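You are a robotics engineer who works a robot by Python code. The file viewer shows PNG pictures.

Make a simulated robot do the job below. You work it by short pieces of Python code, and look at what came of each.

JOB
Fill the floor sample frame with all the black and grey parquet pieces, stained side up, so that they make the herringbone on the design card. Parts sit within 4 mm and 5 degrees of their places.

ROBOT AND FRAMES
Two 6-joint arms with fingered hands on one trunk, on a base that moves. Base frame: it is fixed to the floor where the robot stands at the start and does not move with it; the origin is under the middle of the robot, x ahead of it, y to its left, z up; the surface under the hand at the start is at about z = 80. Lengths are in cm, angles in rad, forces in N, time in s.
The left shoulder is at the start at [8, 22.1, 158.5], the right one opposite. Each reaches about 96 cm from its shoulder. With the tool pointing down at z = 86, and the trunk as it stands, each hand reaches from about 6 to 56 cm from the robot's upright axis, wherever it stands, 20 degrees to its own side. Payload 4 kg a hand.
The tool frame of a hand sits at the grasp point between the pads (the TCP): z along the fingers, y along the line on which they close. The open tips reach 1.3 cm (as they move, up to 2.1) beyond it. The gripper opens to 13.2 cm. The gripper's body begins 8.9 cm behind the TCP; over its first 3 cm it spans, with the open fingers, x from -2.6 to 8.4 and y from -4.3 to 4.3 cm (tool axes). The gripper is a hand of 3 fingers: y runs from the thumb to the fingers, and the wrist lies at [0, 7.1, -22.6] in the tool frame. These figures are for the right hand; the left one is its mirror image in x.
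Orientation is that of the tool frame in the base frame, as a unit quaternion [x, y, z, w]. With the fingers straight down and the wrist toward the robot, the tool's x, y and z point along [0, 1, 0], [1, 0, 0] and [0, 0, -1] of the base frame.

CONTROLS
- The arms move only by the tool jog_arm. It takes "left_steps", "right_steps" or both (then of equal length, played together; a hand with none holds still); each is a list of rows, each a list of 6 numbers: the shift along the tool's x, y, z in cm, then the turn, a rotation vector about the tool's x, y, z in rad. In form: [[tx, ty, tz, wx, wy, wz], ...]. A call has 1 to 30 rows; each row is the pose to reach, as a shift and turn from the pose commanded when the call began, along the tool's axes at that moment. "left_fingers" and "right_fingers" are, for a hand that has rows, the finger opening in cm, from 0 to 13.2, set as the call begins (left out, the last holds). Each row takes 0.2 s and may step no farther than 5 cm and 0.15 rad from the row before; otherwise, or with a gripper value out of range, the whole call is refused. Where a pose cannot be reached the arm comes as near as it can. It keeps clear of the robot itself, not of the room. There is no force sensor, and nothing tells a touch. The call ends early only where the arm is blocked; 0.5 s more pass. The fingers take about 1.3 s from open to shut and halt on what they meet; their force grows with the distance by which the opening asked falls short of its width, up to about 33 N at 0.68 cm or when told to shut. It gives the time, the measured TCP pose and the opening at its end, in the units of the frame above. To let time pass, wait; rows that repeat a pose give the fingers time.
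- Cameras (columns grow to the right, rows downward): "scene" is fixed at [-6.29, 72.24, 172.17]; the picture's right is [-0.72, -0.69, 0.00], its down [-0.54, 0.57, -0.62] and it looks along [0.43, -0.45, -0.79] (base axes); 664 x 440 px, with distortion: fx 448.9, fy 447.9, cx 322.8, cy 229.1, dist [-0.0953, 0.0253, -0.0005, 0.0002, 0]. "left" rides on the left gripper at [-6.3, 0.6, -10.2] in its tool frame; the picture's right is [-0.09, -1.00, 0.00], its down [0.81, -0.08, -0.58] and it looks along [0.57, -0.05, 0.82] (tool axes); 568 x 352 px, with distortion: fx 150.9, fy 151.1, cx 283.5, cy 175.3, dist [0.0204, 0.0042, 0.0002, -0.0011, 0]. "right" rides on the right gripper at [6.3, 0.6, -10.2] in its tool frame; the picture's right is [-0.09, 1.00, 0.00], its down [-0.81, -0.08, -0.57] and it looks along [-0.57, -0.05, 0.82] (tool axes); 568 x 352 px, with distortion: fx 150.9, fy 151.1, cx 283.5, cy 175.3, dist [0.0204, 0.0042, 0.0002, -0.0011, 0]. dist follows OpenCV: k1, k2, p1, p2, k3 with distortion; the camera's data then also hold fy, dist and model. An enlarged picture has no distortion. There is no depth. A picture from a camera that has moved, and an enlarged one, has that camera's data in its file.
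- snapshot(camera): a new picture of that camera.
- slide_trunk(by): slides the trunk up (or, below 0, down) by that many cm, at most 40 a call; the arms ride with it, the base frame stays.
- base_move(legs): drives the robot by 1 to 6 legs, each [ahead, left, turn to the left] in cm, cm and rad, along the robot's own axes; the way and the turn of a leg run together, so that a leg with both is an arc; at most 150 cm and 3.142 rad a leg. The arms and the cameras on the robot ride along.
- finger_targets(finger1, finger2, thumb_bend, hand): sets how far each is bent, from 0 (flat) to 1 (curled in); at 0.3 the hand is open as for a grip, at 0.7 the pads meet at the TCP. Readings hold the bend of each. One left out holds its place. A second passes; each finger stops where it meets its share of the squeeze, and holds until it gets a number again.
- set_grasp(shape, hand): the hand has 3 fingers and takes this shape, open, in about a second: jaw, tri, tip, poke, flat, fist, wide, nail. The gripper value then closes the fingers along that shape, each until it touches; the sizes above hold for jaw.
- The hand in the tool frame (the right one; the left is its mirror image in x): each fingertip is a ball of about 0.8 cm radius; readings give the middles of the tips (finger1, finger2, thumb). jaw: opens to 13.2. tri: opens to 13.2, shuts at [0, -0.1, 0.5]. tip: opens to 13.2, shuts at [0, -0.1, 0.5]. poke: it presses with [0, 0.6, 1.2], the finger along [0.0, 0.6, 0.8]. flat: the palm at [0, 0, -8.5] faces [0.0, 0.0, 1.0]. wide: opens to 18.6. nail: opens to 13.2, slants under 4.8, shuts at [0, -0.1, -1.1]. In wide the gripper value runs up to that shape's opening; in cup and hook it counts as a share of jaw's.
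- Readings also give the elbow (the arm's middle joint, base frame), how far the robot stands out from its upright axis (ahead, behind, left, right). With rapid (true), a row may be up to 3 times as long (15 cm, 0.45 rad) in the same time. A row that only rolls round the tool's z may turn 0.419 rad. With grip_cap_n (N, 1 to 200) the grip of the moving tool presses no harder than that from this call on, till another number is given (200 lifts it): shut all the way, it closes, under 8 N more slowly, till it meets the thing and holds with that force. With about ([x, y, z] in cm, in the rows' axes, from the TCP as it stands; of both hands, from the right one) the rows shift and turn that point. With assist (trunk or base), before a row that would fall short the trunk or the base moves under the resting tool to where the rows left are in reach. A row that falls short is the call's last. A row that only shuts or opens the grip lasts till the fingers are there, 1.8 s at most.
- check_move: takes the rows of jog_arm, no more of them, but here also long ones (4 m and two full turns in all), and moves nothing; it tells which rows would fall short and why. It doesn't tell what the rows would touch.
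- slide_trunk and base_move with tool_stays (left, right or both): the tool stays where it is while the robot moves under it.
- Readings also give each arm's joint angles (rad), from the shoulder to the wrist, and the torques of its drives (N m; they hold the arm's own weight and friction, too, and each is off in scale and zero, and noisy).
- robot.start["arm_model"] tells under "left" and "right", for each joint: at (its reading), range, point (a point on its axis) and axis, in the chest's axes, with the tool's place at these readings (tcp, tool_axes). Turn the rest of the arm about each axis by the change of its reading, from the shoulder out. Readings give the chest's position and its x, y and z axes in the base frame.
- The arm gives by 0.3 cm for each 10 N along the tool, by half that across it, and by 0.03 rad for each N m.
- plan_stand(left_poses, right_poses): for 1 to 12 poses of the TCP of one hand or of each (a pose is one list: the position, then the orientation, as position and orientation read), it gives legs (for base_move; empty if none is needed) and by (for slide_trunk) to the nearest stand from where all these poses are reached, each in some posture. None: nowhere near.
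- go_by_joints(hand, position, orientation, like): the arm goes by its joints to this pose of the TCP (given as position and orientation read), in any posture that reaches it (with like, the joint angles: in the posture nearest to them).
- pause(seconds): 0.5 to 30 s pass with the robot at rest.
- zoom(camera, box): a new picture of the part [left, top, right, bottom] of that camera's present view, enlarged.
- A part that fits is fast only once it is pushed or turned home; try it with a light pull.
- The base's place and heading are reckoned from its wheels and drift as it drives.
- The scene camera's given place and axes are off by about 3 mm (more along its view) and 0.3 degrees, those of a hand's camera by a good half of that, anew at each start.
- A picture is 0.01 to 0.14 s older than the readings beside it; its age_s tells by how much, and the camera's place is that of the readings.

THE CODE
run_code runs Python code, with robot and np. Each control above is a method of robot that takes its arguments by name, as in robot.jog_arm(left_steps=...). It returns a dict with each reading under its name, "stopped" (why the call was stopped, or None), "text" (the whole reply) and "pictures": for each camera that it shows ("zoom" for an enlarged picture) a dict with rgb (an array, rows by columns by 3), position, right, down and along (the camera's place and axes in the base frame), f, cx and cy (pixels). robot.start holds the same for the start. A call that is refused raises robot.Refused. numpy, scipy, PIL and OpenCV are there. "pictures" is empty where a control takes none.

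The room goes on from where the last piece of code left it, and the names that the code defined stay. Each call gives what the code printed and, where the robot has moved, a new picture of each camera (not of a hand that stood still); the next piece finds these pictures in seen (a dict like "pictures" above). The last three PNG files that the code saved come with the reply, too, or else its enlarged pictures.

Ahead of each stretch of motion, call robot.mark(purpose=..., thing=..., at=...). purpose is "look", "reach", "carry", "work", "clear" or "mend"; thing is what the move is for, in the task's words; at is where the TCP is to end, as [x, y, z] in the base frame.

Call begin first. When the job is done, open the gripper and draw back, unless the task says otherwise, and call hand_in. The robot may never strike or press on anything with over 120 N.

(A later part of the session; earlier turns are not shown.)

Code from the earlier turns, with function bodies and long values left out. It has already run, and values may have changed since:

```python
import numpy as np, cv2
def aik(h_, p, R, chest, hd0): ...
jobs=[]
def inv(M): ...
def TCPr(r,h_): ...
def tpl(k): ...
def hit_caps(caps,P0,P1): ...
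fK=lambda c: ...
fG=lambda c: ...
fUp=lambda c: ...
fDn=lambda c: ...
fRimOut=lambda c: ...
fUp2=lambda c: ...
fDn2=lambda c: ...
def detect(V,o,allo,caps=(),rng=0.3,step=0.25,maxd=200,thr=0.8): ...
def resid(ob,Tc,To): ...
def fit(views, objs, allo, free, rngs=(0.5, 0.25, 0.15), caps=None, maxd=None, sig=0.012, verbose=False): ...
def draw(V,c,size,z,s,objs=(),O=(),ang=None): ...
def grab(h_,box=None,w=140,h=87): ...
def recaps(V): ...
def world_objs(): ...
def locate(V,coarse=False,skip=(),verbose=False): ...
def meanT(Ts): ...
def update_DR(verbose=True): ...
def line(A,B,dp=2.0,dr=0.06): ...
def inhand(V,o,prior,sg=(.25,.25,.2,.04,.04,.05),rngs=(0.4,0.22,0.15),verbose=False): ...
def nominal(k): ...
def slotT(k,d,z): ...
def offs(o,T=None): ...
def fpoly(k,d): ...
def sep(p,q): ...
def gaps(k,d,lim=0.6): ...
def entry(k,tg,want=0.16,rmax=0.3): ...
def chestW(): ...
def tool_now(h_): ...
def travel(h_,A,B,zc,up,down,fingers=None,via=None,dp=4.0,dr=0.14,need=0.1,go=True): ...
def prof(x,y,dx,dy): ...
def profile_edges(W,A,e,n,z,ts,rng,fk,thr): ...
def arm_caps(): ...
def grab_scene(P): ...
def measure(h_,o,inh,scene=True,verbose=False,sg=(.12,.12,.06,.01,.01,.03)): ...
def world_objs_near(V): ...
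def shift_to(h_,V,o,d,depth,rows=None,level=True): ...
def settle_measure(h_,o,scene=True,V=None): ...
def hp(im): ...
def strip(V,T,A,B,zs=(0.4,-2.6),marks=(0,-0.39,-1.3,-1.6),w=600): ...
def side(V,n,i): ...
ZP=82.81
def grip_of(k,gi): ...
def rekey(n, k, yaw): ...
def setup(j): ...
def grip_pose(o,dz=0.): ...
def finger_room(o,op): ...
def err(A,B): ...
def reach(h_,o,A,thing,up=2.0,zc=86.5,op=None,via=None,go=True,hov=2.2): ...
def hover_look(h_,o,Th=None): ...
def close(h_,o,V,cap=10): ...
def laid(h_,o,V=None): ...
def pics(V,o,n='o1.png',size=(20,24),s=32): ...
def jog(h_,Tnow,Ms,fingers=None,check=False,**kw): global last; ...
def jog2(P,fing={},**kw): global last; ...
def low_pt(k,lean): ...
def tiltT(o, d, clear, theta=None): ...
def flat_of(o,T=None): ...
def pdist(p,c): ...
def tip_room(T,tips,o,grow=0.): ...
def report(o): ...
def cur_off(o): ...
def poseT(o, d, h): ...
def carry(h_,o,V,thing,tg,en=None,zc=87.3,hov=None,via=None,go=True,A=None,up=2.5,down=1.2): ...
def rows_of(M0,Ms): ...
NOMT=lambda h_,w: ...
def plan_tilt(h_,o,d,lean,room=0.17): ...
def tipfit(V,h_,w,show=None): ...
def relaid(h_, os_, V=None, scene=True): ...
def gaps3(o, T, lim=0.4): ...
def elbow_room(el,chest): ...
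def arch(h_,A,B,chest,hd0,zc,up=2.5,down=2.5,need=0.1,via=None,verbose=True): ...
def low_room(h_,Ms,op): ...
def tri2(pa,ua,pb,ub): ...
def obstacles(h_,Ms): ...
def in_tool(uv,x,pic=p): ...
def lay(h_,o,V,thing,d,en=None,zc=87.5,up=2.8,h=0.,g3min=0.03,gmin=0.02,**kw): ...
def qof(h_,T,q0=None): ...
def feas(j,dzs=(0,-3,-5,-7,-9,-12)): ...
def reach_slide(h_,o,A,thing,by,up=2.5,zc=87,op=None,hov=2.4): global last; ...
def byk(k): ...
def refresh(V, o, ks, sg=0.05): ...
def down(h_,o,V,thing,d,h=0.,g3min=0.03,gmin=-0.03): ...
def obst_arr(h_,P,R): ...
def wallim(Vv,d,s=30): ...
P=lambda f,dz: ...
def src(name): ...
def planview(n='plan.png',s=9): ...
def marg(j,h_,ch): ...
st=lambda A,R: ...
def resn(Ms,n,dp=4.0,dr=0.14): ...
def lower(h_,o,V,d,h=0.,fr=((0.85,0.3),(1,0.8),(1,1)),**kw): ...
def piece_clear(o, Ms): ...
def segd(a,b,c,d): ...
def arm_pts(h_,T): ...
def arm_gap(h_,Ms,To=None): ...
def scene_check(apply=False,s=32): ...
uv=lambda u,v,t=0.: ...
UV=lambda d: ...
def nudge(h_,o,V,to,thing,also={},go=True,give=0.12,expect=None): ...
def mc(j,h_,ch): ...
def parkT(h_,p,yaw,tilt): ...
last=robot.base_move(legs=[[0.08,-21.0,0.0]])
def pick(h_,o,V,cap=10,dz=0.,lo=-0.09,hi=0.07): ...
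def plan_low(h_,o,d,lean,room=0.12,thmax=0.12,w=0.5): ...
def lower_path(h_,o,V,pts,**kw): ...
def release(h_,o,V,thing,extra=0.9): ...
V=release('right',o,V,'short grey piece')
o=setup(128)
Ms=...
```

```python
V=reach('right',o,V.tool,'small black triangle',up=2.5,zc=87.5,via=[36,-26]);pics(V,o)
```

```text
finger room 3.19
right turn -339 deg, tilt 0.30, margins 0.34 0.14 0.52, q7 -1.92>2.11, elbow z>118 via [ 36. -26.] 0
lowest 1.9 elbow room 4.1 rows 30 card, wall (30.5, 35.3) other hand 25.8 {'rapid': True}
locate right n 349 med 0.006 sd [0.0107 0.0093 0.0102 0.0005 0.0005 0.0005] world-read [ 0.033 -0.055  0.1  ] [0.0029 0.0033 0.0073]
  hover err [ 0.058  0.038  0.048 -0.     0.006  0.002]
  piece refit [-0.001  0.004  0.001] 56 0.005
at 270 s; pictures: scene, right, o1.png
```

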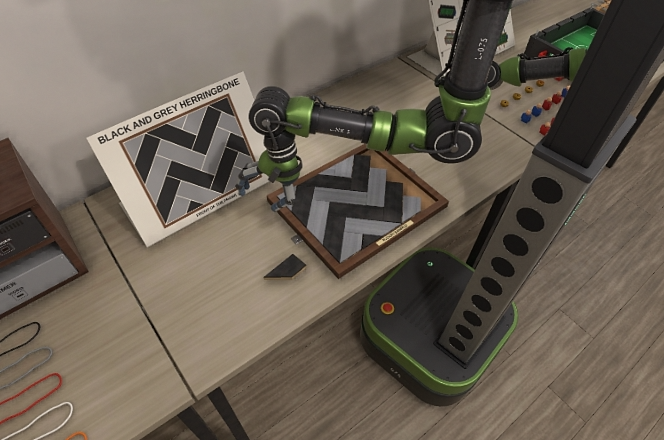

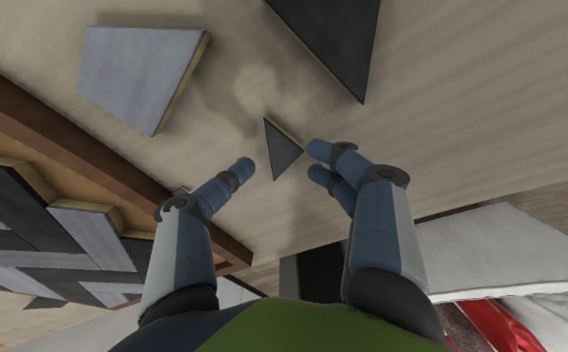

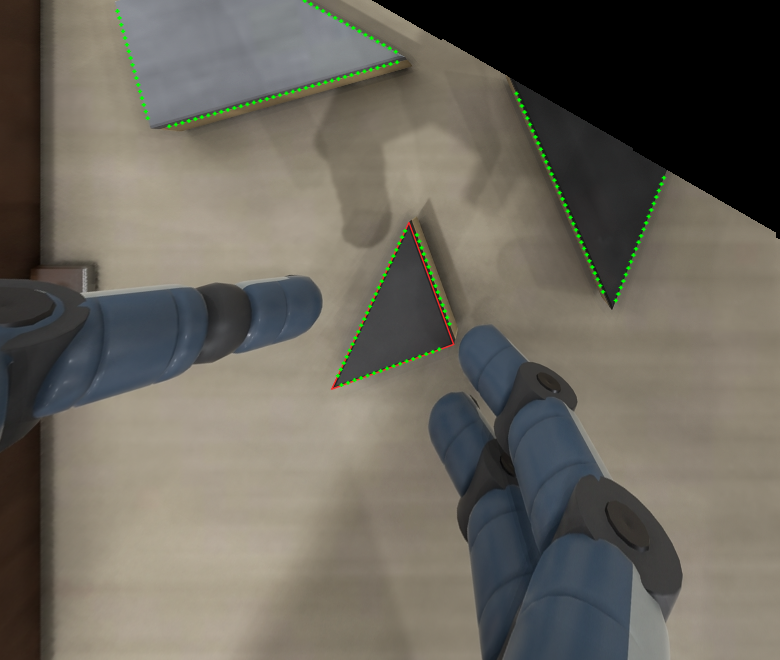

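```python
V=pick('right',o,V,6,dz=0.05);pics(V,o)
if o.held:
    for d in ([0,0.06,0],[-0.03,0.03,0],[-0.06,0.06,0]): print(d,gaps(17,d))
    plan_low('right',o,[-0.03,0.05,0],[0,-1])
```

```text
locate right n 307 med 0.004 sd [0.0129 0.008  0.0094 0.0005 0.0007 0.0006] world-read [ 0.033 -0.02   0.076] [0.0017 0.0028 0.0071]
  grip pose err [ 0.108  0.009 -0.046  0.005 -0.     0.001]
locate right n 248 med 0.003 sd [0.0144 0.0113 0.0119 0.0006 0.0008 0.0007] world-read [ 0.042 -0.029  0.196] [0.0028 0.0012 0.0074]
  grip 2.13 hand moved [-0.06  -0.029 -0.02  -0.     0.001  0.   ]
piece R13 n 34 med 0.009 sd [0.0221 0.0174 0.0275 0.004  0.004  0.0049] moved [ 0.001 -0.104  0.021  0.001  0.001  0.022] top z 81.593 tips z [-0.27 -0.25 -0.15]
[0, 0.06, 0] {'r': 0.135, 'f': 0.143, 16: 0.014}
[-0.03, 0.03, 0] {'r': 0.165, 'f': 0.113, 16: 0.014}
[-0.06, 0.06, 0] {'r': 0.195, 'f': 0.143, 16: -0.028}
theta 0.001 low edge 1.21 high edge 1.21 (rim 1.07, tops 1.40) tip room [0.12 0.73 0.49] [0.12 0.7  0.49] q [-1.17 -0.09 -0.    1.44  0.67 -1.54  1.26] margin 0.47 3D {16: 0.0} flat {'r': 0.165, 'f': 0.133, 16: 0.0}
at 272 s; pictures: scene, right, o1.png
```

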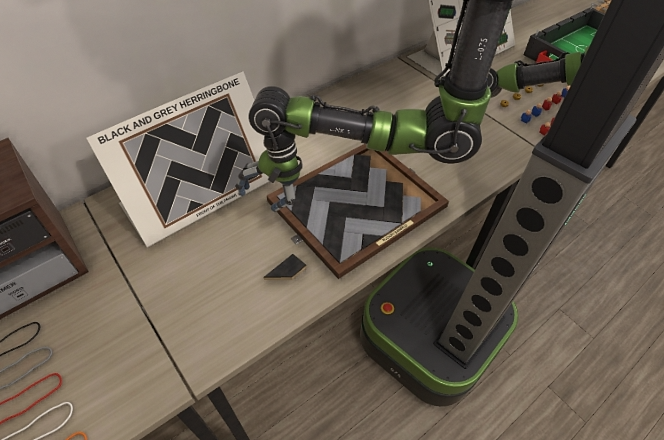

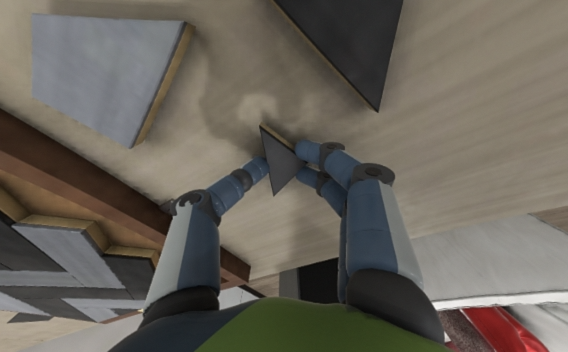

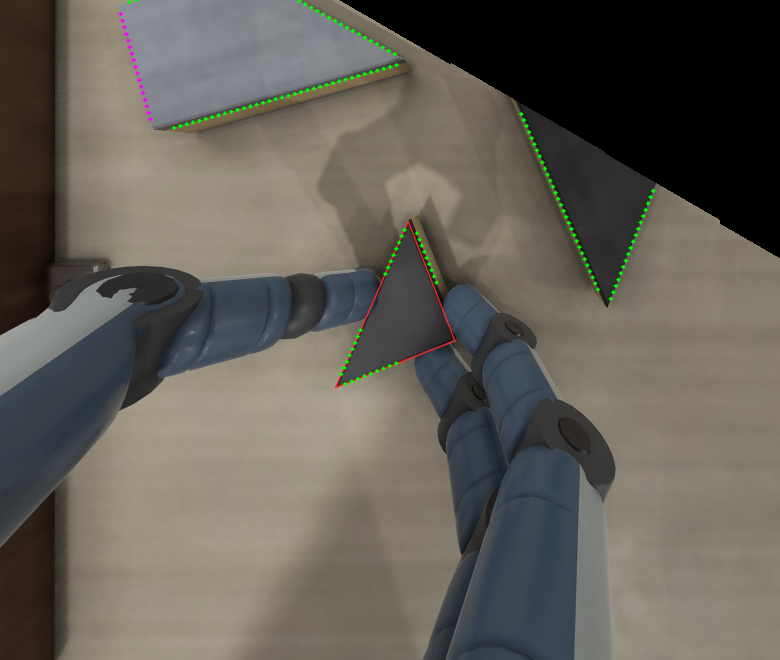

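```python
def plan_low(h_,o,d,lean,room=0.12,thmax=0.12,w=0.5,th=None):
    tips=NOMT(h_,last[h_+'_grip_width']);o.lean=np.array(lean,float)/np.linalg.norm(lean);best=None;wd=np.ptp(tpl(o.k)@o.lean)
    for t in (np.arange(0.001,thmax,0.01) if th is None else [th]):
        for clear in np.arange(0.3,1.5,0.01):
            T=tiltT(o,d,clear,t)@inv(o.inh);r=tip_room(T,tips,o);r2=tip_room(T,tips,o,0.55)
            if min(r.min(),r2.min()+0.06)>=room: break
        hi=clear+wd*np.sin(t);s=hi+w*clear
        if best is None or s<best[0]: best=(s,t,clear,hi,r,r2,T)
    s,o.theta,o.clear,hi,r,r2,T=best;q,m,el=aik(h_,T[:3,3],T[:3,:3],chestW(),0.)
    print('theta %.3f low edge %.2f high edge %.2f (rim 1.07, tops 1.40)'%(o.theta,o.clear,hi),'tip room',r,r2,'q',q.round(2),'margin %.2f'%m,'3D',gaps3(o,tiltT(o,d,o.clear)),'flat',gaps(o.k,d))
d=np.array([-0.08,0.09,0]);plan_low('right',o,d,[0,-1])
Th=poseT(o,[0.25,0.03,0],0.9)@inv(o.inh);Ms=travel('right',V.tool,Th,87.,2.8,1.0,go=False);print(arm_gap('right',Ms[::5]),piece_clear(o,Ms))
```

```text
theta 0.091 low edge 0.95 high edge 1.25 (rim 1.07, tops 1.40) tip room [0.12 0.72 0.15] [0.17 0.68 0.1 ] q [-1.24 -0.11 -0.    1.47  0.6  -1.49  1.33] margin 0.52 3D {'r': 0.215, 'f': 0.164, 16: -0.054} flat {'r': 0.215, 'f': 0.173, 16: -0.064}
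right turn 114 deg, tilt 0.00, margins 0.55 0.49 0.50, q7 2.05>1.34, elbow z>118 via [ 32. -15.] 0
lowest 1.4 elbow room 7.5 rows 17 card, wall (33.8, 37.7) other hand 24.8 {}
[]
[44. 43. 42. 40. 38. 36. 33. 30. 27. 24. 22. 20. 20.] (38.4, np.float64(0.4))
at 272 s; pictures: scene
```

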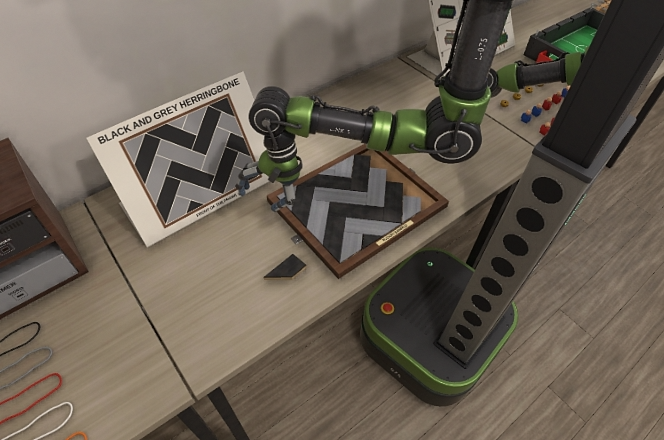

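```python
plan_low('right',o,d,[0,-1],th=0.08)
V=carry('right',o,V,'small black triangle',d,en=[0.25,0.03,0],zc=87.3,up=3.0,hov=0.95,down=1.0);pics(V,o)
```

```text
theta 0.080 low edge 0.98 high edge 1.24 (rim 1.07, tops 1.40) tip room [0.12 0.71 0.19] [0.16 0.68 0.15] q [-1.23 -0.11 -0.    1.47  0.61 -1.49  1.32] margin 0.51 3D {'r': 0.215, 'f': 0.173, 16: -0.056} flat {'r': 0.215, 'f': 0.173, 16: -0.064}
entry [0.25 0.03 0.  ] {'r': -0.115, 'f': 0.113, 16: 0.212} target {'r': 0.215, 'f': 0.173, 16: -0.064}
right turn 114 deg, tilt 0.00, margins 0.55 0.48 0.49, q7 2.05>1.34, elbow z>118 via [ 32. -15.] 0
lowest 1.5 elbow room 7.5 rows 17 card, wall (33.8, 37.7) other hand 24.7 {}
locate right n 205 med 0.006 sd [0.0174 0.0193 0.0142 0.0009 0.0009 0.0007] world-read [-0.102 -0.112  0.106] [-0.0001  0.0014  0.0017]
  piece: hand-only [ 0.24  -0.113  0.   ] scene pts 31 edges [('r', 0, 16, 0.002), ('r', 1, 8, -0.002), ('r', 2, 10, -0.0), ('s', 0, 12, -0.002), ('s', 1, 10, 0.003), ('s', 2, 9, 0.002)] slip [-0.059 -0.027  0.082 -0.002 -0.003  0.004] grip 2.23
  flat offset [0.237 0.006 0.001] corners over floor [1.86 1.89 2.14] gaps {'r': -0.103, 'f': 0.087, 16: 0.218}
  tip room [0.91 1.52 0.96]
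  hover err [ 0.003 -0.04  -0.135 -0.002 -0.002 -0.003]
at 276 s; pictures: scene, right, o1.png
```

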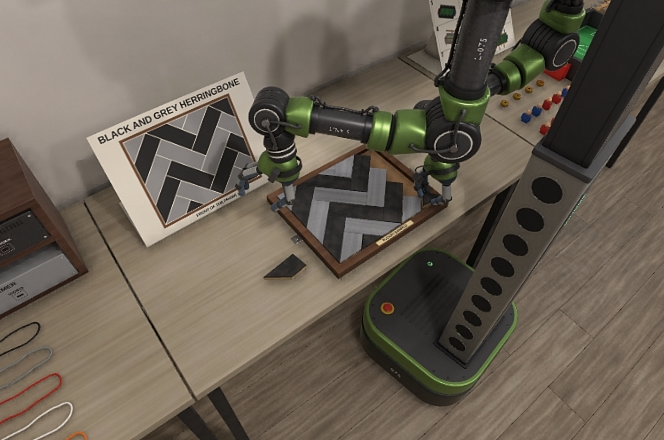

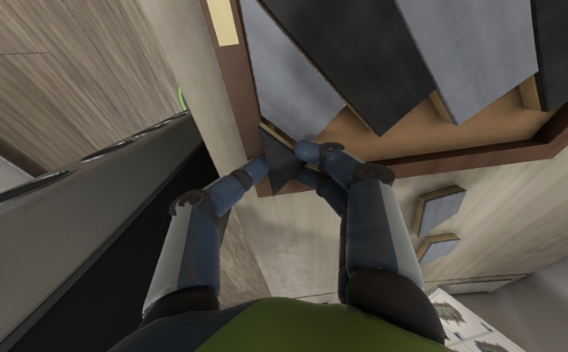

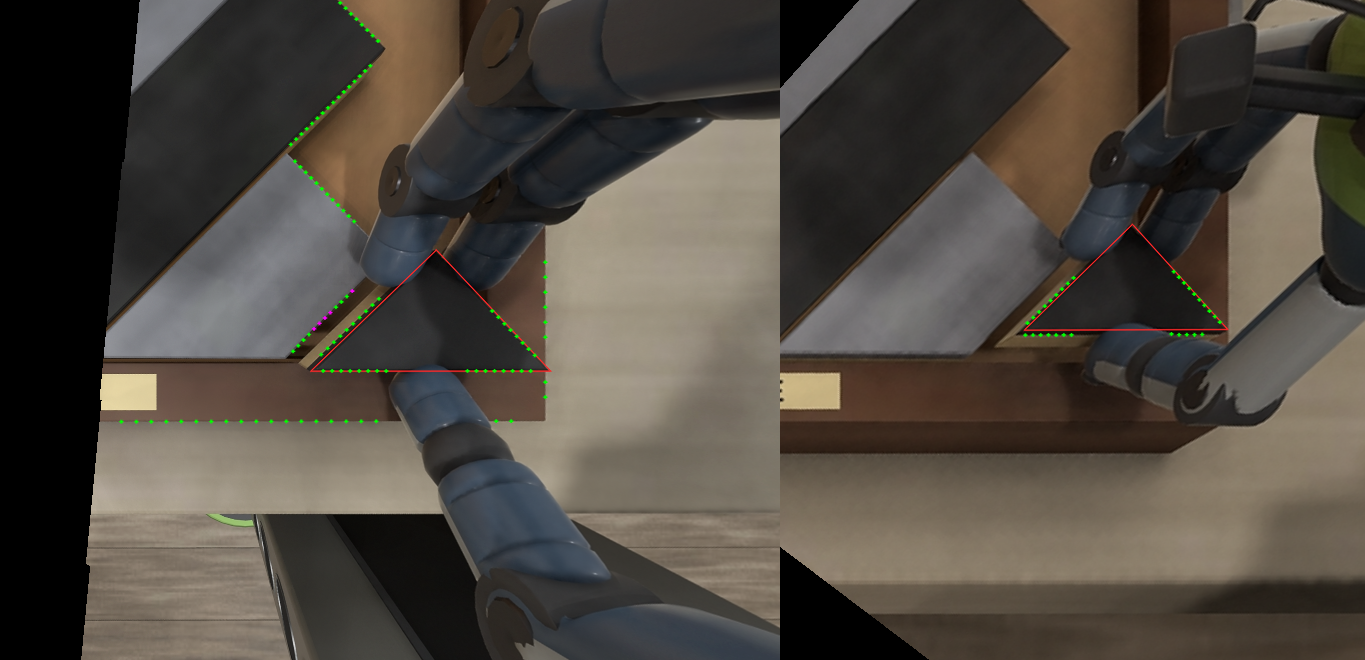

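```python
plan_low('right',o,d,[0,-1],th=0.08,room=0.1);hs=1.2-o.clear
V=lower_path('right',o,V,[([0.2,0.04,0],hs+0.25),([0.13,0.05,0],hs),([-0.10,0.11,0],hs-0.02),([-0.10,0.11,0],0.02)])
byk(16).T=slotT(16,uv(0.10,min(0.009,UV(cur_off(o))[1]+0.055),-0.004),ZP);refresh(V,o,[16],sg=0.08);report(o);print(gaps3(o,o.T));pics(V,o)
```

```text
theta 0.080 low edge 1.03 high edge 1.29 (rim 1.07, tops 1.40) tip room [0.1  0.72 0.15] [0.14 0.72 0.11] q [-1.23 -0.11 -0.    1.47  0.61 -1.49  1.32] margin 0.52 3D {'r': 0.215, 'f': 0.173, 16: -0.056} flat {'r': 0.215, 'f': 0.173, 16: -0.064}
locate right n 205 med 0.006 sd [0.0173 0.019  0.0131 0.0008 0.0009 0.0007] world-read [-0.138  0.029  0.164] [-0.0005  0.0018  0.0022]
  piece: hand-only [-0.122 -0.002  0.001] scene pts 27 edges [('r', 0, 16, 0.0), ('r', 1, 4, 0.001), ('r', 2, 10, 0.005), ('s', 0, 13, 0.001), ('s', 1, 4, 0.002), ('s', 2, 10, -0.005)] slip [ 0.013 -0.006 -0.01  -0.    -0.001  0.001] grip 2.23
  flat offset [-0.095  0.109  0.001] corners over floor [1.01 1.06 1.3 ] gaps {'r': 0.228, 'f': 0.19, 16: -0.089}
  tip room [0.07 0.69 0.12]
  err [ 0.008  0.017 -0.006 -0.005  0.001 -0.   ] torq [0.43, 7.34, 1.22, 6.26, 0.18, 0.15, -0.11] 3D {'r': 0.228, 'f': 0.19, 16: -0.083} uv [ 0.01  -0.144  0.001]
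   refresh 16 [ 0.008  0.134 -0.004] -> [ 0.003  0.129 -0.004] sd [0.065 0.048 0.005] [('r', 2, 10, 0.004), ('s', 2, 11, -0.004)]
   camera sd [0.017 0.019 0.013 0.001 0.001 0.001]
  flat offset [-0.102  0.109  0.001] corners over floor [1.01 1.06 1.3 ] gaps {'r': 0.236, 'f': 0.19, 16: 0.005}
{'r': 0.236, 'f': 0.19, 16: 0.011}
at 278 s; pictures: scene, right, o1.png
```

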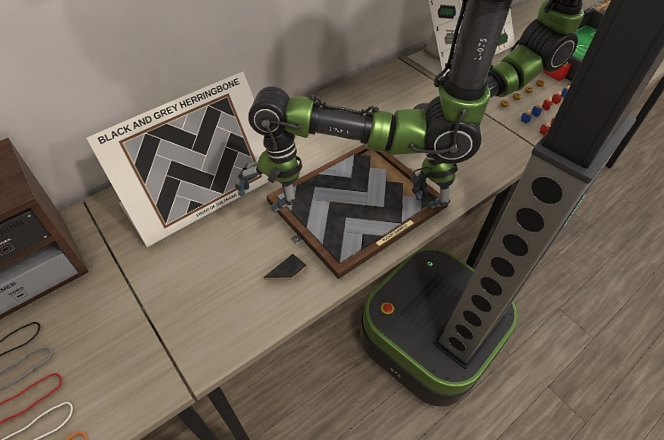

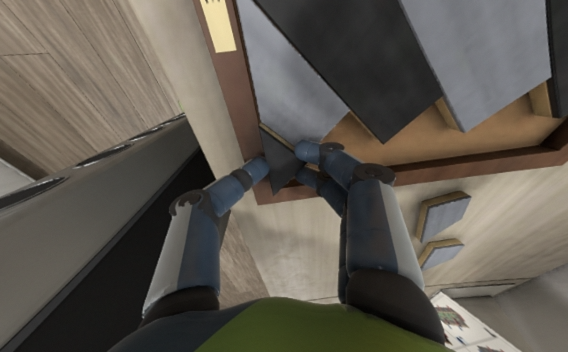

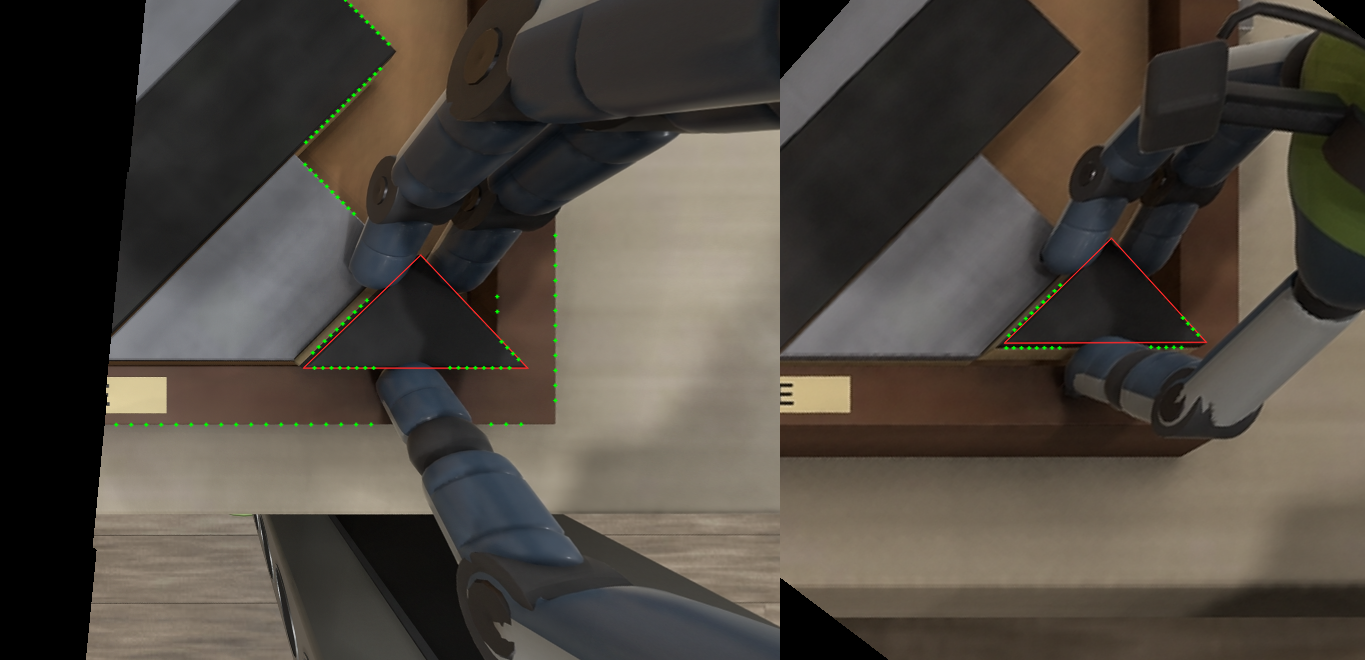

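```python
V=release('right',o,V,'small black triangle');V=relaid('right',[o,byk(16)],V);pics(V,o);print(UV(offs(o)),UV(offs(byk(16))))
```

```text
locate right n 204 med 0.007 sd [0.0173 0.0192 0.0132 0.0009 0.0009 0.0007] world-read [-0.135  0.039  0.163] [-0.0002  0.0016  0.0021]
  free fit: top [-0.    0.02  0.03] sd z [0.021 0.011 0.016]
  laid R13 17 sd [0.008 0.015 0.004] edges [('r', 0, 24, 0.002), ('r', 1, 15, -0.004), ('s', 0, 15, -0.003), ('s', 1, 14, 0.009)]
  offset [-0.059  0.053  0.004] gaps {'r': 0.189, 'f': 0.123, 16: 0.07}
  shift on release [ 0.043 -0.056  0.003] uv [-0.004 -0.079  0.004]
   R13 17 offset [-0.057  0.054  0.003] sd [0.008 0.016 0.004] gaps {'r': 0.188, 'f': 0.127, 16: 0.04} [('r', 0, 24, 0.004), ('r', 1, 15, -0.006), ('s', 0, 15, -0.005), ('s', 1, 13, 0.012)]
   R5 16 offset [ 0.042  0.105 -0.   ] sd [0.014 0.017 0.005] gaps {'f': 0.188, 15: 0.095, 7: 0.291, 17: 0.04} [('r', 0, 22, 0.006), ('r', 2, 9, -0.002), ('s', 0, 23, -0.053), ('s', 2, 9, 0.002)]
[-0.002 -0.078  0.003] [ 0.104 -0.044 -0.   ]
at 279 s; pictures: scene, right, o1.png
```

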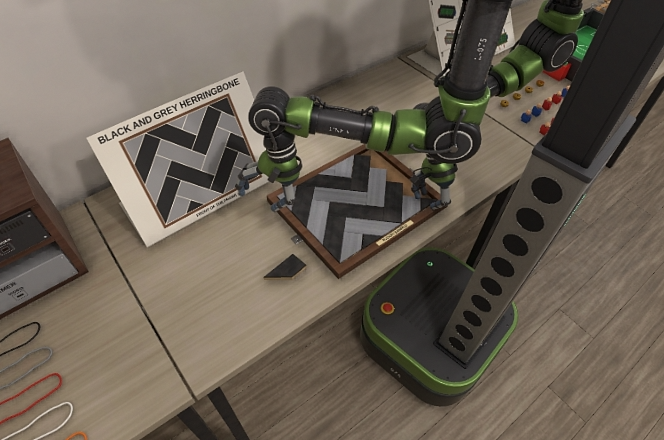

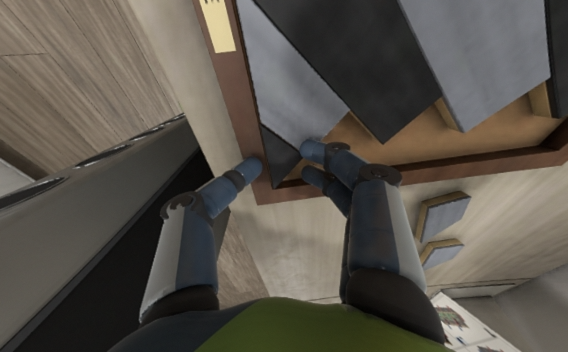

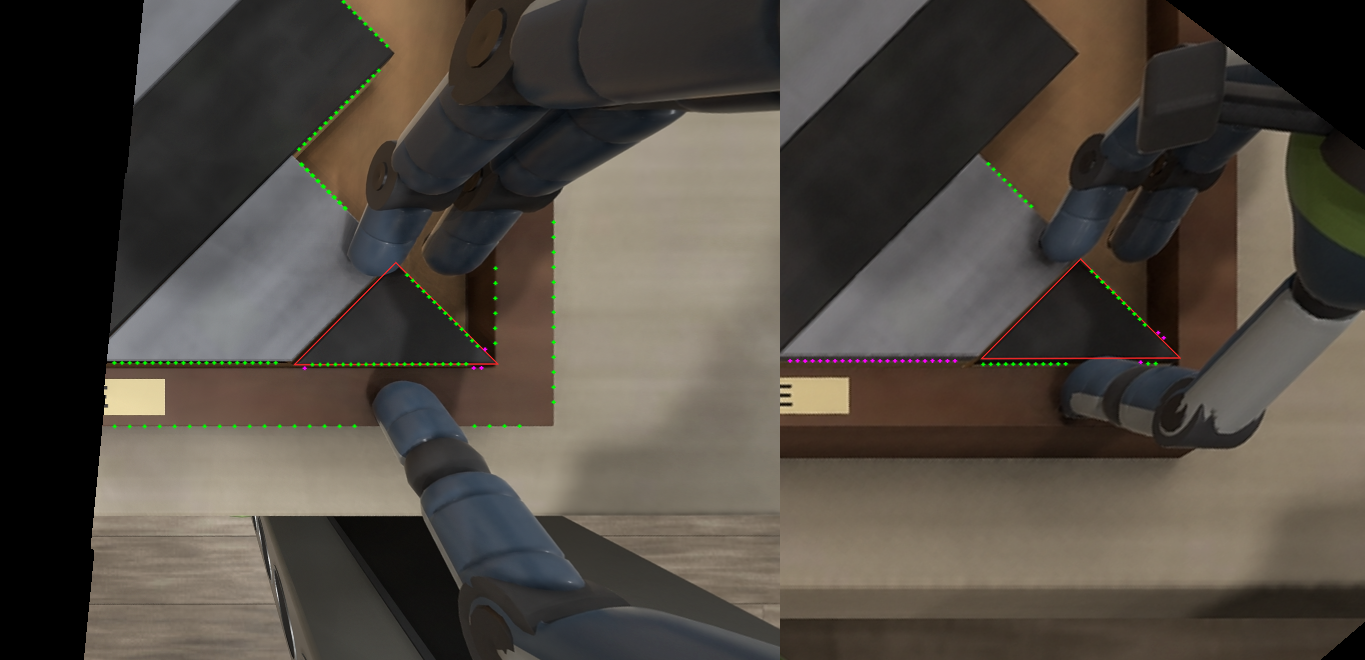

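```python
byk(16).T=slotT(16,uv(0.104,-0.06,-0.002),ZP)
print(last['trunk travel left (down, up)'],chestW())
ch=chestW()+[0,0,2.4]
for j,h_ in ((122,'right'),(108,'right'),(110,'right'),(124,'right'),(24,'left'),(126,'right'),(23,'right'),(111,'left')): print(j,jobs[j][:3],h_,np.round(marg(j,h_,ch),2).tolist())
```

```text
[-81.2, 2.8] [ 14.04207808 -13.52790895 155.93469479]
122 ('R11', 18, 0) right [[0.16, 0.3, 15.68], [0.83, 1.69, 12.78]]
108 ('R9', 18, 0) right [[0.13, 0.08, 17.13], [0.83, 1.69, 12.78]]
110 ('R9', 20, 0) right [[0.13, 0.08, 17.13], [0.69, 1.41, 13.85]]
124 ('R11', 20, 0) right [[0.16, 0.3, 15.68], [0.69, 1.41, 13.85]]
24 ('L4', 19, 1) left [[0.33, -0.76, 18.43], [0.4, 2.6, 11.64]]
126 ('R12', 21, 0) right [[0.45, 0.93, 4.15], [0.63, 1.32, 16.65]]
23 ('L4', 19, 0) right [[-5.73, -1.31, 13.16], [0.78, 1.54, 12.31]]
111 ('R9', 20, 1) left [[-0.07, -1.48, 18.86], [0.58, 2.42, 9.58]]
at 279 s; pictures: none, as the robot has not moved
```

```python
o=setup(122);a_=o.g[0]@np.array([1,-1])/2**.5;print(o.g,a_)
o.g=(o.g[0]-0.4*np.sign(a_)*np.array([1,-1])/2**.5,o.g[1],o.g[2]);print(o.g,finger_room(o,6.5))
robot.mark(purpose='reach',thing='short grey piece',at=grip_pose(o)[:3,3].tolist())
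r0=TCPr(last,'right');last=robot.slide_trunk(by=2.5);print(last['stopped'],last['chest position'])
A=V.tool.copy();A[:3,3]+=TCPr(last,'right')[:3,3]-r0[:3,3];print(A[:3,3])
V=reach('right',o,A,'short grey piece',up=0.2,zc=86.8);pics(V,o)
```

```text
(array([-0.37267841,  0.74986705]), np.float64(0.7853981633974483), np.float64(4.719870642765629)) -0.7937595069253683
(array([-0.08983569,  0.46702434]), np.float64(0.7853981633974483), np.float64(4.719870642765629)) 5.07
None [14.14, -13.68, 158.4]
[27.36517109 -3.99092612 86.6133048 ]
finger room 5.06
right turn 17 deg, tilt 0.00, margins 0.52 0.05 0.09, q7 1.33>0.33, elbow z>121 via [34. -6.] 0
lowest 1.9 elbow room 12.4 rows 9 card, wall (31.6, 21.7) other hand 23.6 {}
locate right n 254 med 0.004 sd [0.0164 0.0129 0.0221 0.001  0.001  0.0005] world-read [0.067 0.126 0.048] [-0.0005 -0.0019  0.0042]
  hover err [ 0.011 -0.005  0.066  0.002 -0.002  0.005]
  piece refit [ 0.    -0.006 -0.   ] 94 0.002
at 282 s; pictures: scene, right, left, o1.png
```

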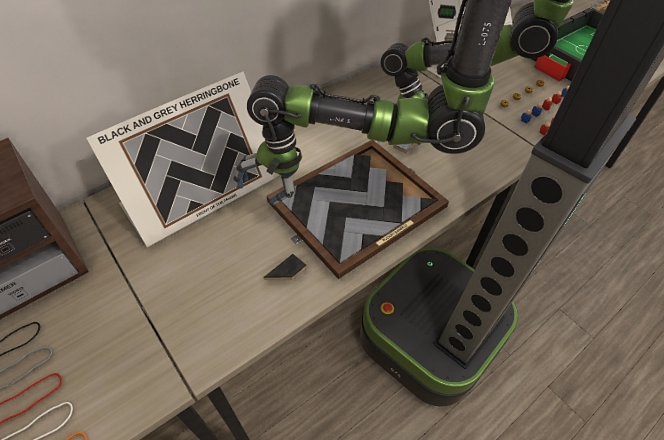

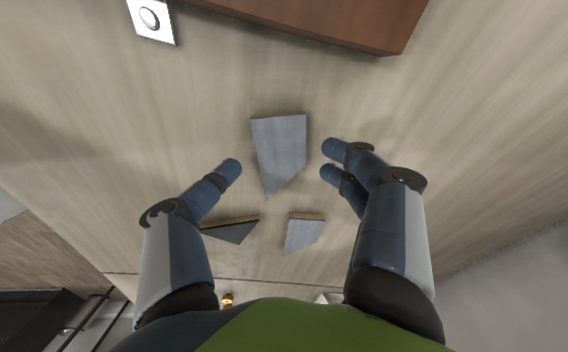

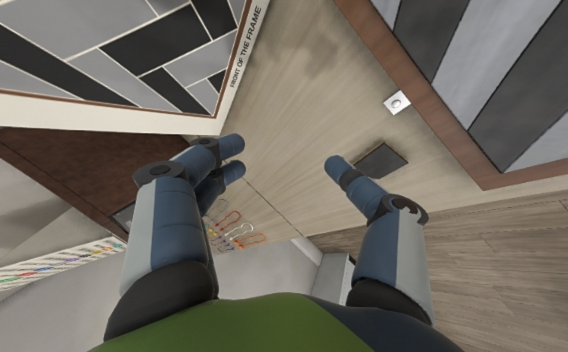

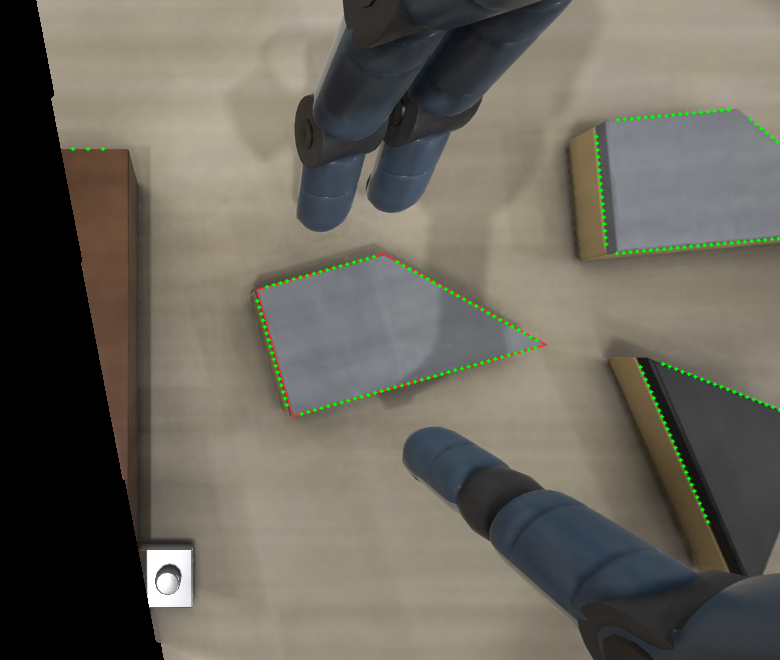

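```python
V=pick('right',o,V,10,dz=0.06);pics(V,o)
if o.held:
    for d in ([0,0.0,0],[-0.08,-0.02,0],[-0.1,-0.04,0],[0.3,0.0,0]): print(d,UV(d),gaps(18,d))
    plan_low('right',o,[-0.08,-0.02,0],[1,1],room=0.1)
```

```text
locate right n 253 med 0.004 sd [0.0163 0.0111 0.0212 0.001  0.0011 0.0006] world-read [0.01  0.089 0.139] [-0.0007 -0.0011  0.0038]
  grip pose err [ 0.045 -0.026  0.007  0.001 -0.002  0.005]
locate right n 143 med 0.002 sd [0.0478 0.0257 0.0414 0.0016 0.0013 0.0018] world-read [0.015 0.066 0.136] [ 0.0004 -0.0024  0.0035]
  grip 4.42 hand moved [-0.015  0.027 -0.033  0.001 -0.001 -0.   ]
piece R11 n 74 med 0.003 sd [0.0082 0.0126 0.0193 0.0031 0.0039 0.0022] moved [ 0.018  0.025  0.023 -0.001  0.001 -0.001] top z 81.595 tips z [-0.12 -0.13 -0.01]
[0, 0.0, 0] [0. 0. 0.] {'r': 0.078, 'f': 0.14, 15: 0.115, 16: -0.028, 17: 0.072}
[-0.08, -0.02, 0] [-0.071 -0.042  0.   ] {'r': 0.158, 'f': 0.12, 15: 0.073, 16: -0.099, 17: 0.001}
[-0.1, -0.04, 0] [-0.099 -0.042  0.   ] {'r': 0.178, 'f': 0.1, 15: 0.073, 16: -0.127, 17: -0.027}
[0.3, 0.0, 0] [0.212 0.212 0.   ] {'r': -0.222, 'f': 0.14, 15: 0.327, 16: 0.184, 17: 0.284}
theta 0.051 low edge 0.85 high edge 1.09 (rim 1.07, tops 1.40) tip room [0.94 0.12 0.1 ] [0.62 0.09 0.13] q [-1.   -0.19 -0.    1.44  0.79 -1.09  1.61] margin 0.87 3D {'r': 0.151, 15: 0.073, 16: -0.092, 17: 0.008} flat {'r': 0.158, 'f': 0.12, 15: 0.073, 16: -0.099, 17: 0.001}
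at 285 s; pictures: scene, right, o1.png
```

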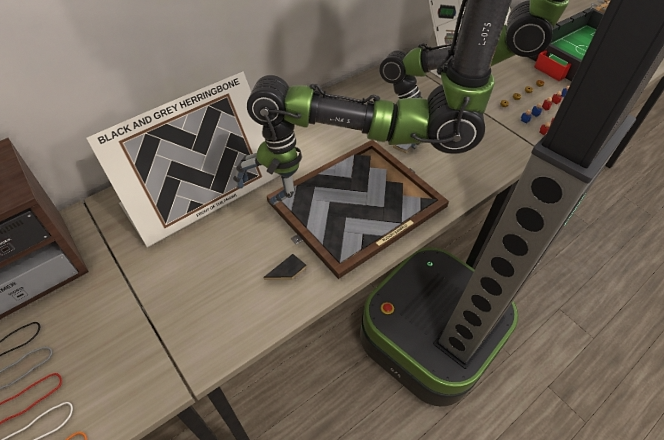

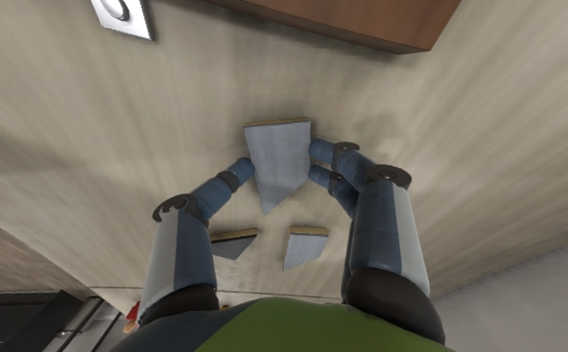

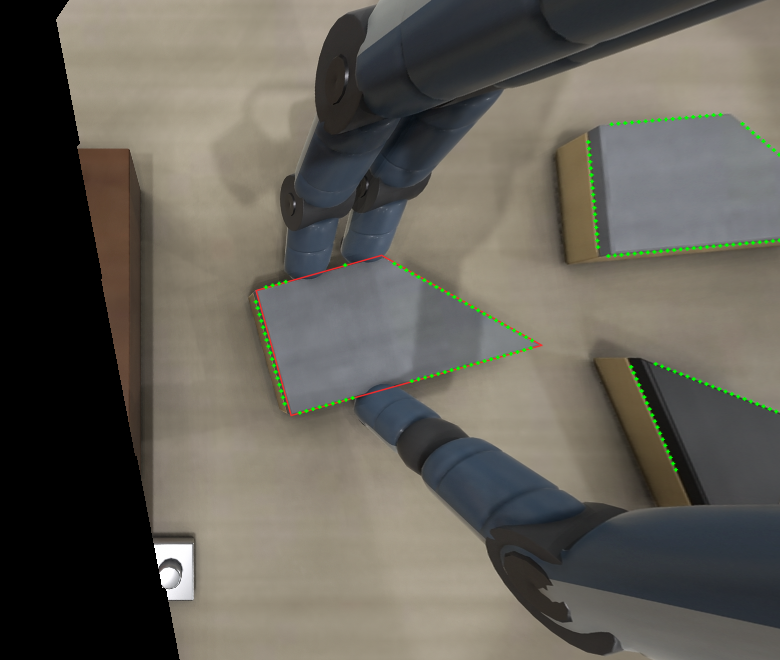

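```python
d=uv(-0.09,-0.035,0);o.theta=0.001;o.clear=1.22
Th=poseT(o,[0.35,0.0,0],0.7)@inv(o.inh);Ms=arch('right',V.tool,Th,chestW(),0.,87.,2.9,1.0);print(arm_gap('right',Ms[::5]),piece_clear(o,Ms))
q_=aik('right',Ms[1][:3,3],Ms[1][:3,:3],chestW(),0.);print(q_[1])
V=carry('right',o,V,'short grey piece',d,en=[0.35,0.0,0],zc=87.0,up=2.9,hov=0.7,down=1.0);pics(V,o)
```

```text
right turn -61 deg, tilt 0.00, margins 0.17 0.06 0.83, q7 0.31>1.70, elbow z>121 via [ 40. -14.] 0
[40. 40. 40. 39. 39. 37. 36. 34. 32. 30. 29. 28. 27.] (32.3, np.float64(0.5))
0.07170816716670192
entry [0.35 0.   0.  ] {'r': -0.272, 'f': 0.14, 15: 0.362, 16: 0.22, 17: 0.319} target {'r': 0.166, 'f': 0.101, 15: 0.08, 16: -0.118, 17: -0.018}
right turn -61 deg, tilt 0.00, margins 0.17 0.06 0.83, q7 0.31>1.70, elbow z>121 via [ 40. -14.] 0
lowest 1.5 elbow room 11.9 rows 10 card, wall (31.2, 21.7) other hand 26.3 {}
locate right n 278 med 0.008 sd [0.0175 0.0072 0.0112 0.0004 0.001  0.0005] world-read [-0.034  0.032  0.114] [0.0012 0.0005 0.002 ]
  piece: hand-only [ 0.285  0.113 -0.004] scene pts 58 edges [('r', 0, 16, 0.001), ('r', 2, 5, -0.002), ('r', 3, 17, -0.001), ('s', 0, 23, -0.003), ('s', 1, 18, -0.004), ('s', 3, 17, -0.001)] slip [ 0.004  0.053  0.072 -0.003  0.013 -0.001] grip 4.41
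  flat offset [ 0.263  0.12  -0.004] corners over floor [2.06 2.04 2.   2.01] gaps {'r': -0.19, 'f': 0.248, 15: 0.227, 16: 0.249, 17: 0.318}
  tip room [1.59 1.29 0.98]
  hover err [ 0.087  0.065  0.032 -0.003  0.003 -0.003]
at 287 s; pictures: scene, right, o1.png
```

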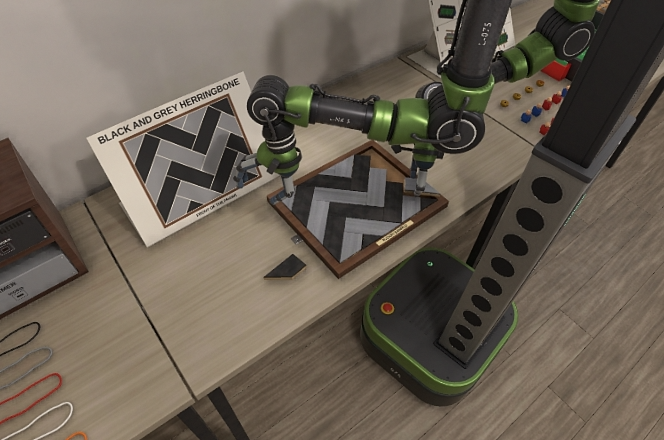

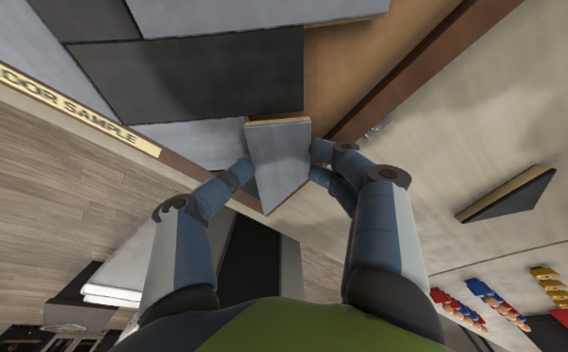

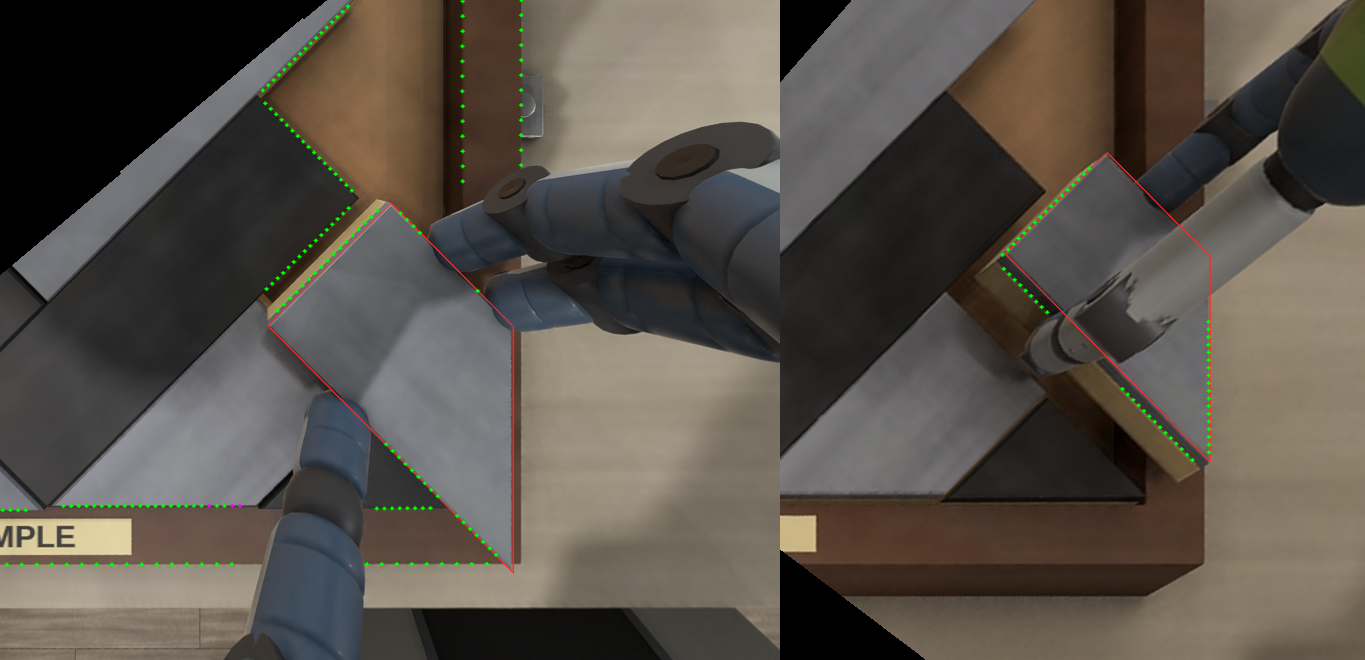

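```python
def path3(h_,o,V,pts,**kw):
    A=V.tool;Ms=[tiltT(o,np.array(d,float),c,t)@inv(o.inh) for d,c,t in pts];tips=NOMT(h_,last[h_+'_grip_width'])
    print('planned tip room',[tip_room(M,tips,o).min() for M in Ms]);jog(h_,A,Ms,**kw)
    V=measure(h_,o,o.inh.copy());print('  err',err(V.tool,Ms[-1]),'torq',last[h_+'_joint torques'],'3D',gaps3(o,o.T),'uv',UV(cur_off(o)));return V
plan_low('right',o,d,[1,1],room=0.1);cl,th=o.clear,o.theta
V=path3('right',o,V,[([0.26,0.05,0],1.55,0),([0.22,0.03,0],1.22,0),(d+[0.03,0.01,0],1.2,0),(d,(1.2+cl)/2,th/2),(d,cl+0.02,th)])
u18=UV(cur_off(o))[0]
byk(16).T=slotT(16,uv(min(0.104,u18+0.055),-0.06,-0.002),ZP);byk(17).T=slotT(17,uv(min(0,u18+0.055),-0.078,0.002),ZP);refresh(V,o,[16,17],sg=0.08);report(o);print(gaps3(o,o.T));pics(V,o)
```

```text
theta 0.061 low edge 0.90 high edge 1.19 (rim 1.07, tops 1.40) tip room [0.95 0.13 0.1 ] [0.63 0.11 0.13] q [-1.   -0.19 -0.    1.44  0.78 -1.1   1.62] margin 0.87 3D {'r': 0.162, 15: 0.08, 16: -0.109, 17: -0.008} flat {'r': 0.166, 'f': 0.101, 15: 0.08, 16: -0.118, 17: -0.018}
planned tip room [np.float64(0.42), np.float64(0.09), np.float64(0.07), np.float64(0.09), np.float64(0.12)]
locate right n 240 med 0.007 sd [0.021  0.008  0.0102 0.0004 0.0012 0.0007] world-read [-0.006 -0.003  0.05 ] [-0.0006  0.0002  0.005 ]
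  piece: hand-only [-0.053  0.041 -0.001] scene pts 62 edges [('r', 0, 18, -0.0), ('r', 1, 24, -0.003), ('r', 2, 4, 0.007), ('r', 3, 17, 0.002), ('s', 0, 23, 0.002), ('s', 1, 18, 0.002), ('s', 2, 4, 0.009), ('s', 3, 17, -0.002)] slip [ 0.    -0.008 -0.016  0.     0.002  0.   ] grip 4.41
  flat offset [-0.114 -0.017 -0.001] corners over floor [1.13 1.09 0.84 0.87] gaps {'r': 0.19, 'f': 0.12, 15: 0.05, 16: -0.117, 17: -0.026}
  tip room [0.95 0.13 0.09]
  err [ 0.022  0.022 -0.065 -0.003 -0.006 -0.001] torq [0.18, 4.75, 0.81, 7.0, 0.29, 0.26, -0.09] 3D {'r': 0.182, 15: 0.05, 16: -0.109, 17: -0.017} uv [-0.092 -0.068 -0.001]
   refresh 16 [-0.069  0.016 -0.002] -> [-0.069  0.03  -0.002] sd [0.02  0.079 0.004] [('r', 0, 24, -0.0)]
   refresh 17 [-0.081  0.029  0.002] -> [-0.081 -0.021  0.002] sd [0.022 0.079 0.005] [('r', 0, 11, 0.002)]
   camera sd [0.02  0.008 0.01  0.    0.001 0.001]
  flat offset [-0.133 -0.026 -0.002] corners over floor [1.15 1.12 0.87 0.88] gaps {'r': 0.208, 'f': 0.108, 15: 0.046, 16: -0.002, 17: 0.021}
{'r': 0.2, 15: 0.046, 16: 0.006, 17: 0.029}
at 289 s; pictures: scene, right, o1.png
```

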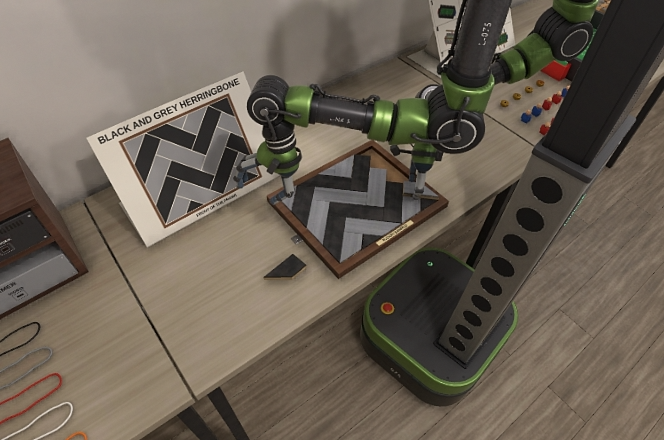

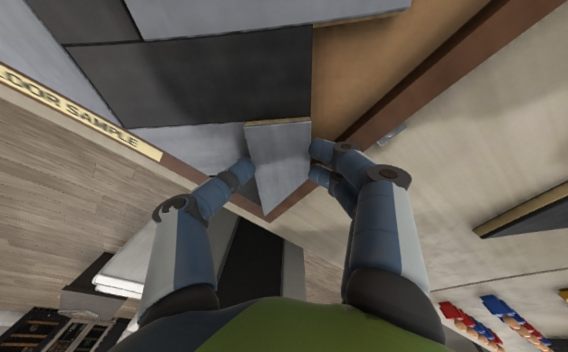

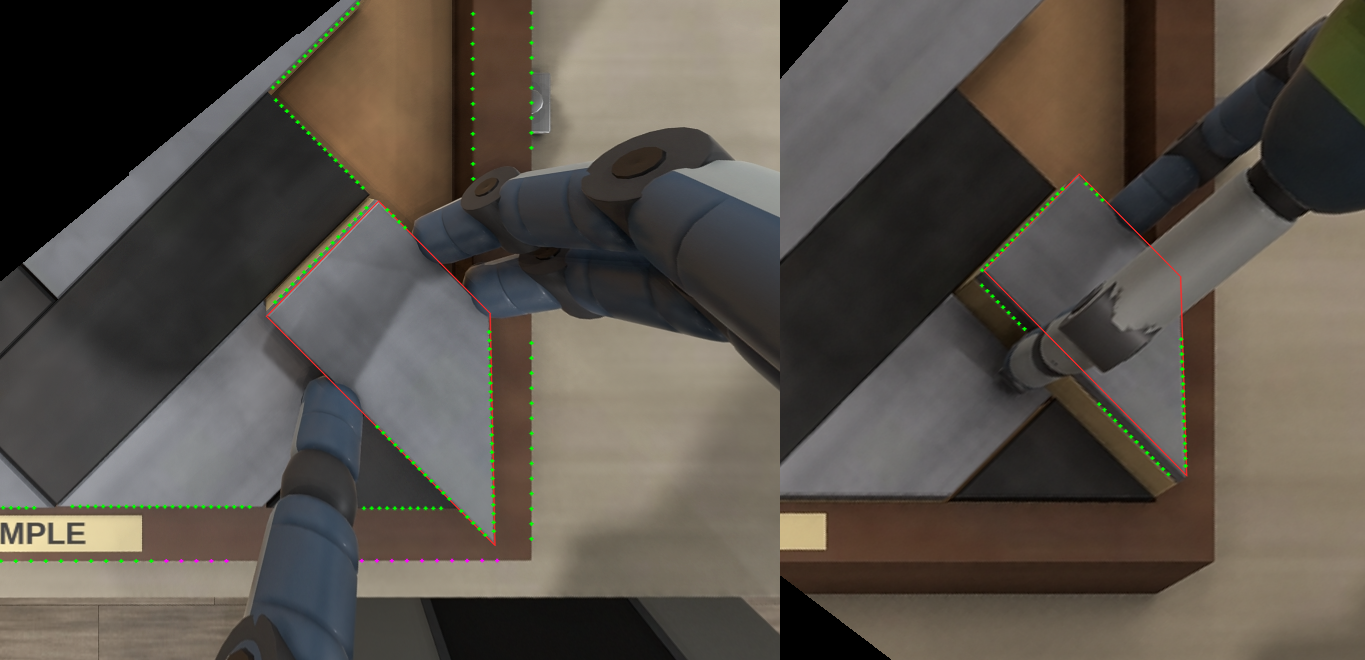

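```python
V=release('right',o,V,'short grey piece');pics(V,o)
```

```text
locate right n 244 med 0.008 sd [0.0188 0.0074 0.0104 0.0004 0.0011 0.0007] world-read [-0.015  0.007  0.077] [-0.0016  0.0009  0.0051]
  free fit: top [-0.01 -0.01 -0.01 -0.02] sd z [0.032 0.019 0.007]
  laid R11 18 sd [0.023 0.009 0.004] edges [('r', 1, 24, 0.0), ('r', 2, 17, 0.003), ('s', 1, 18, 0.0), ('s', 2, 11, -0.007)]
  offset [-0.06   0.058 -0.006] gaps {'r': 0.132, 'f': 0.184, 15: 0.043, 16: 0.105, 17: 0.114}
  shift on release [ 0.073  0.084 -0.003] uv [-0.001 -0.084 -0.006]
at 290 s; pictures: scene, right, o1.png
```

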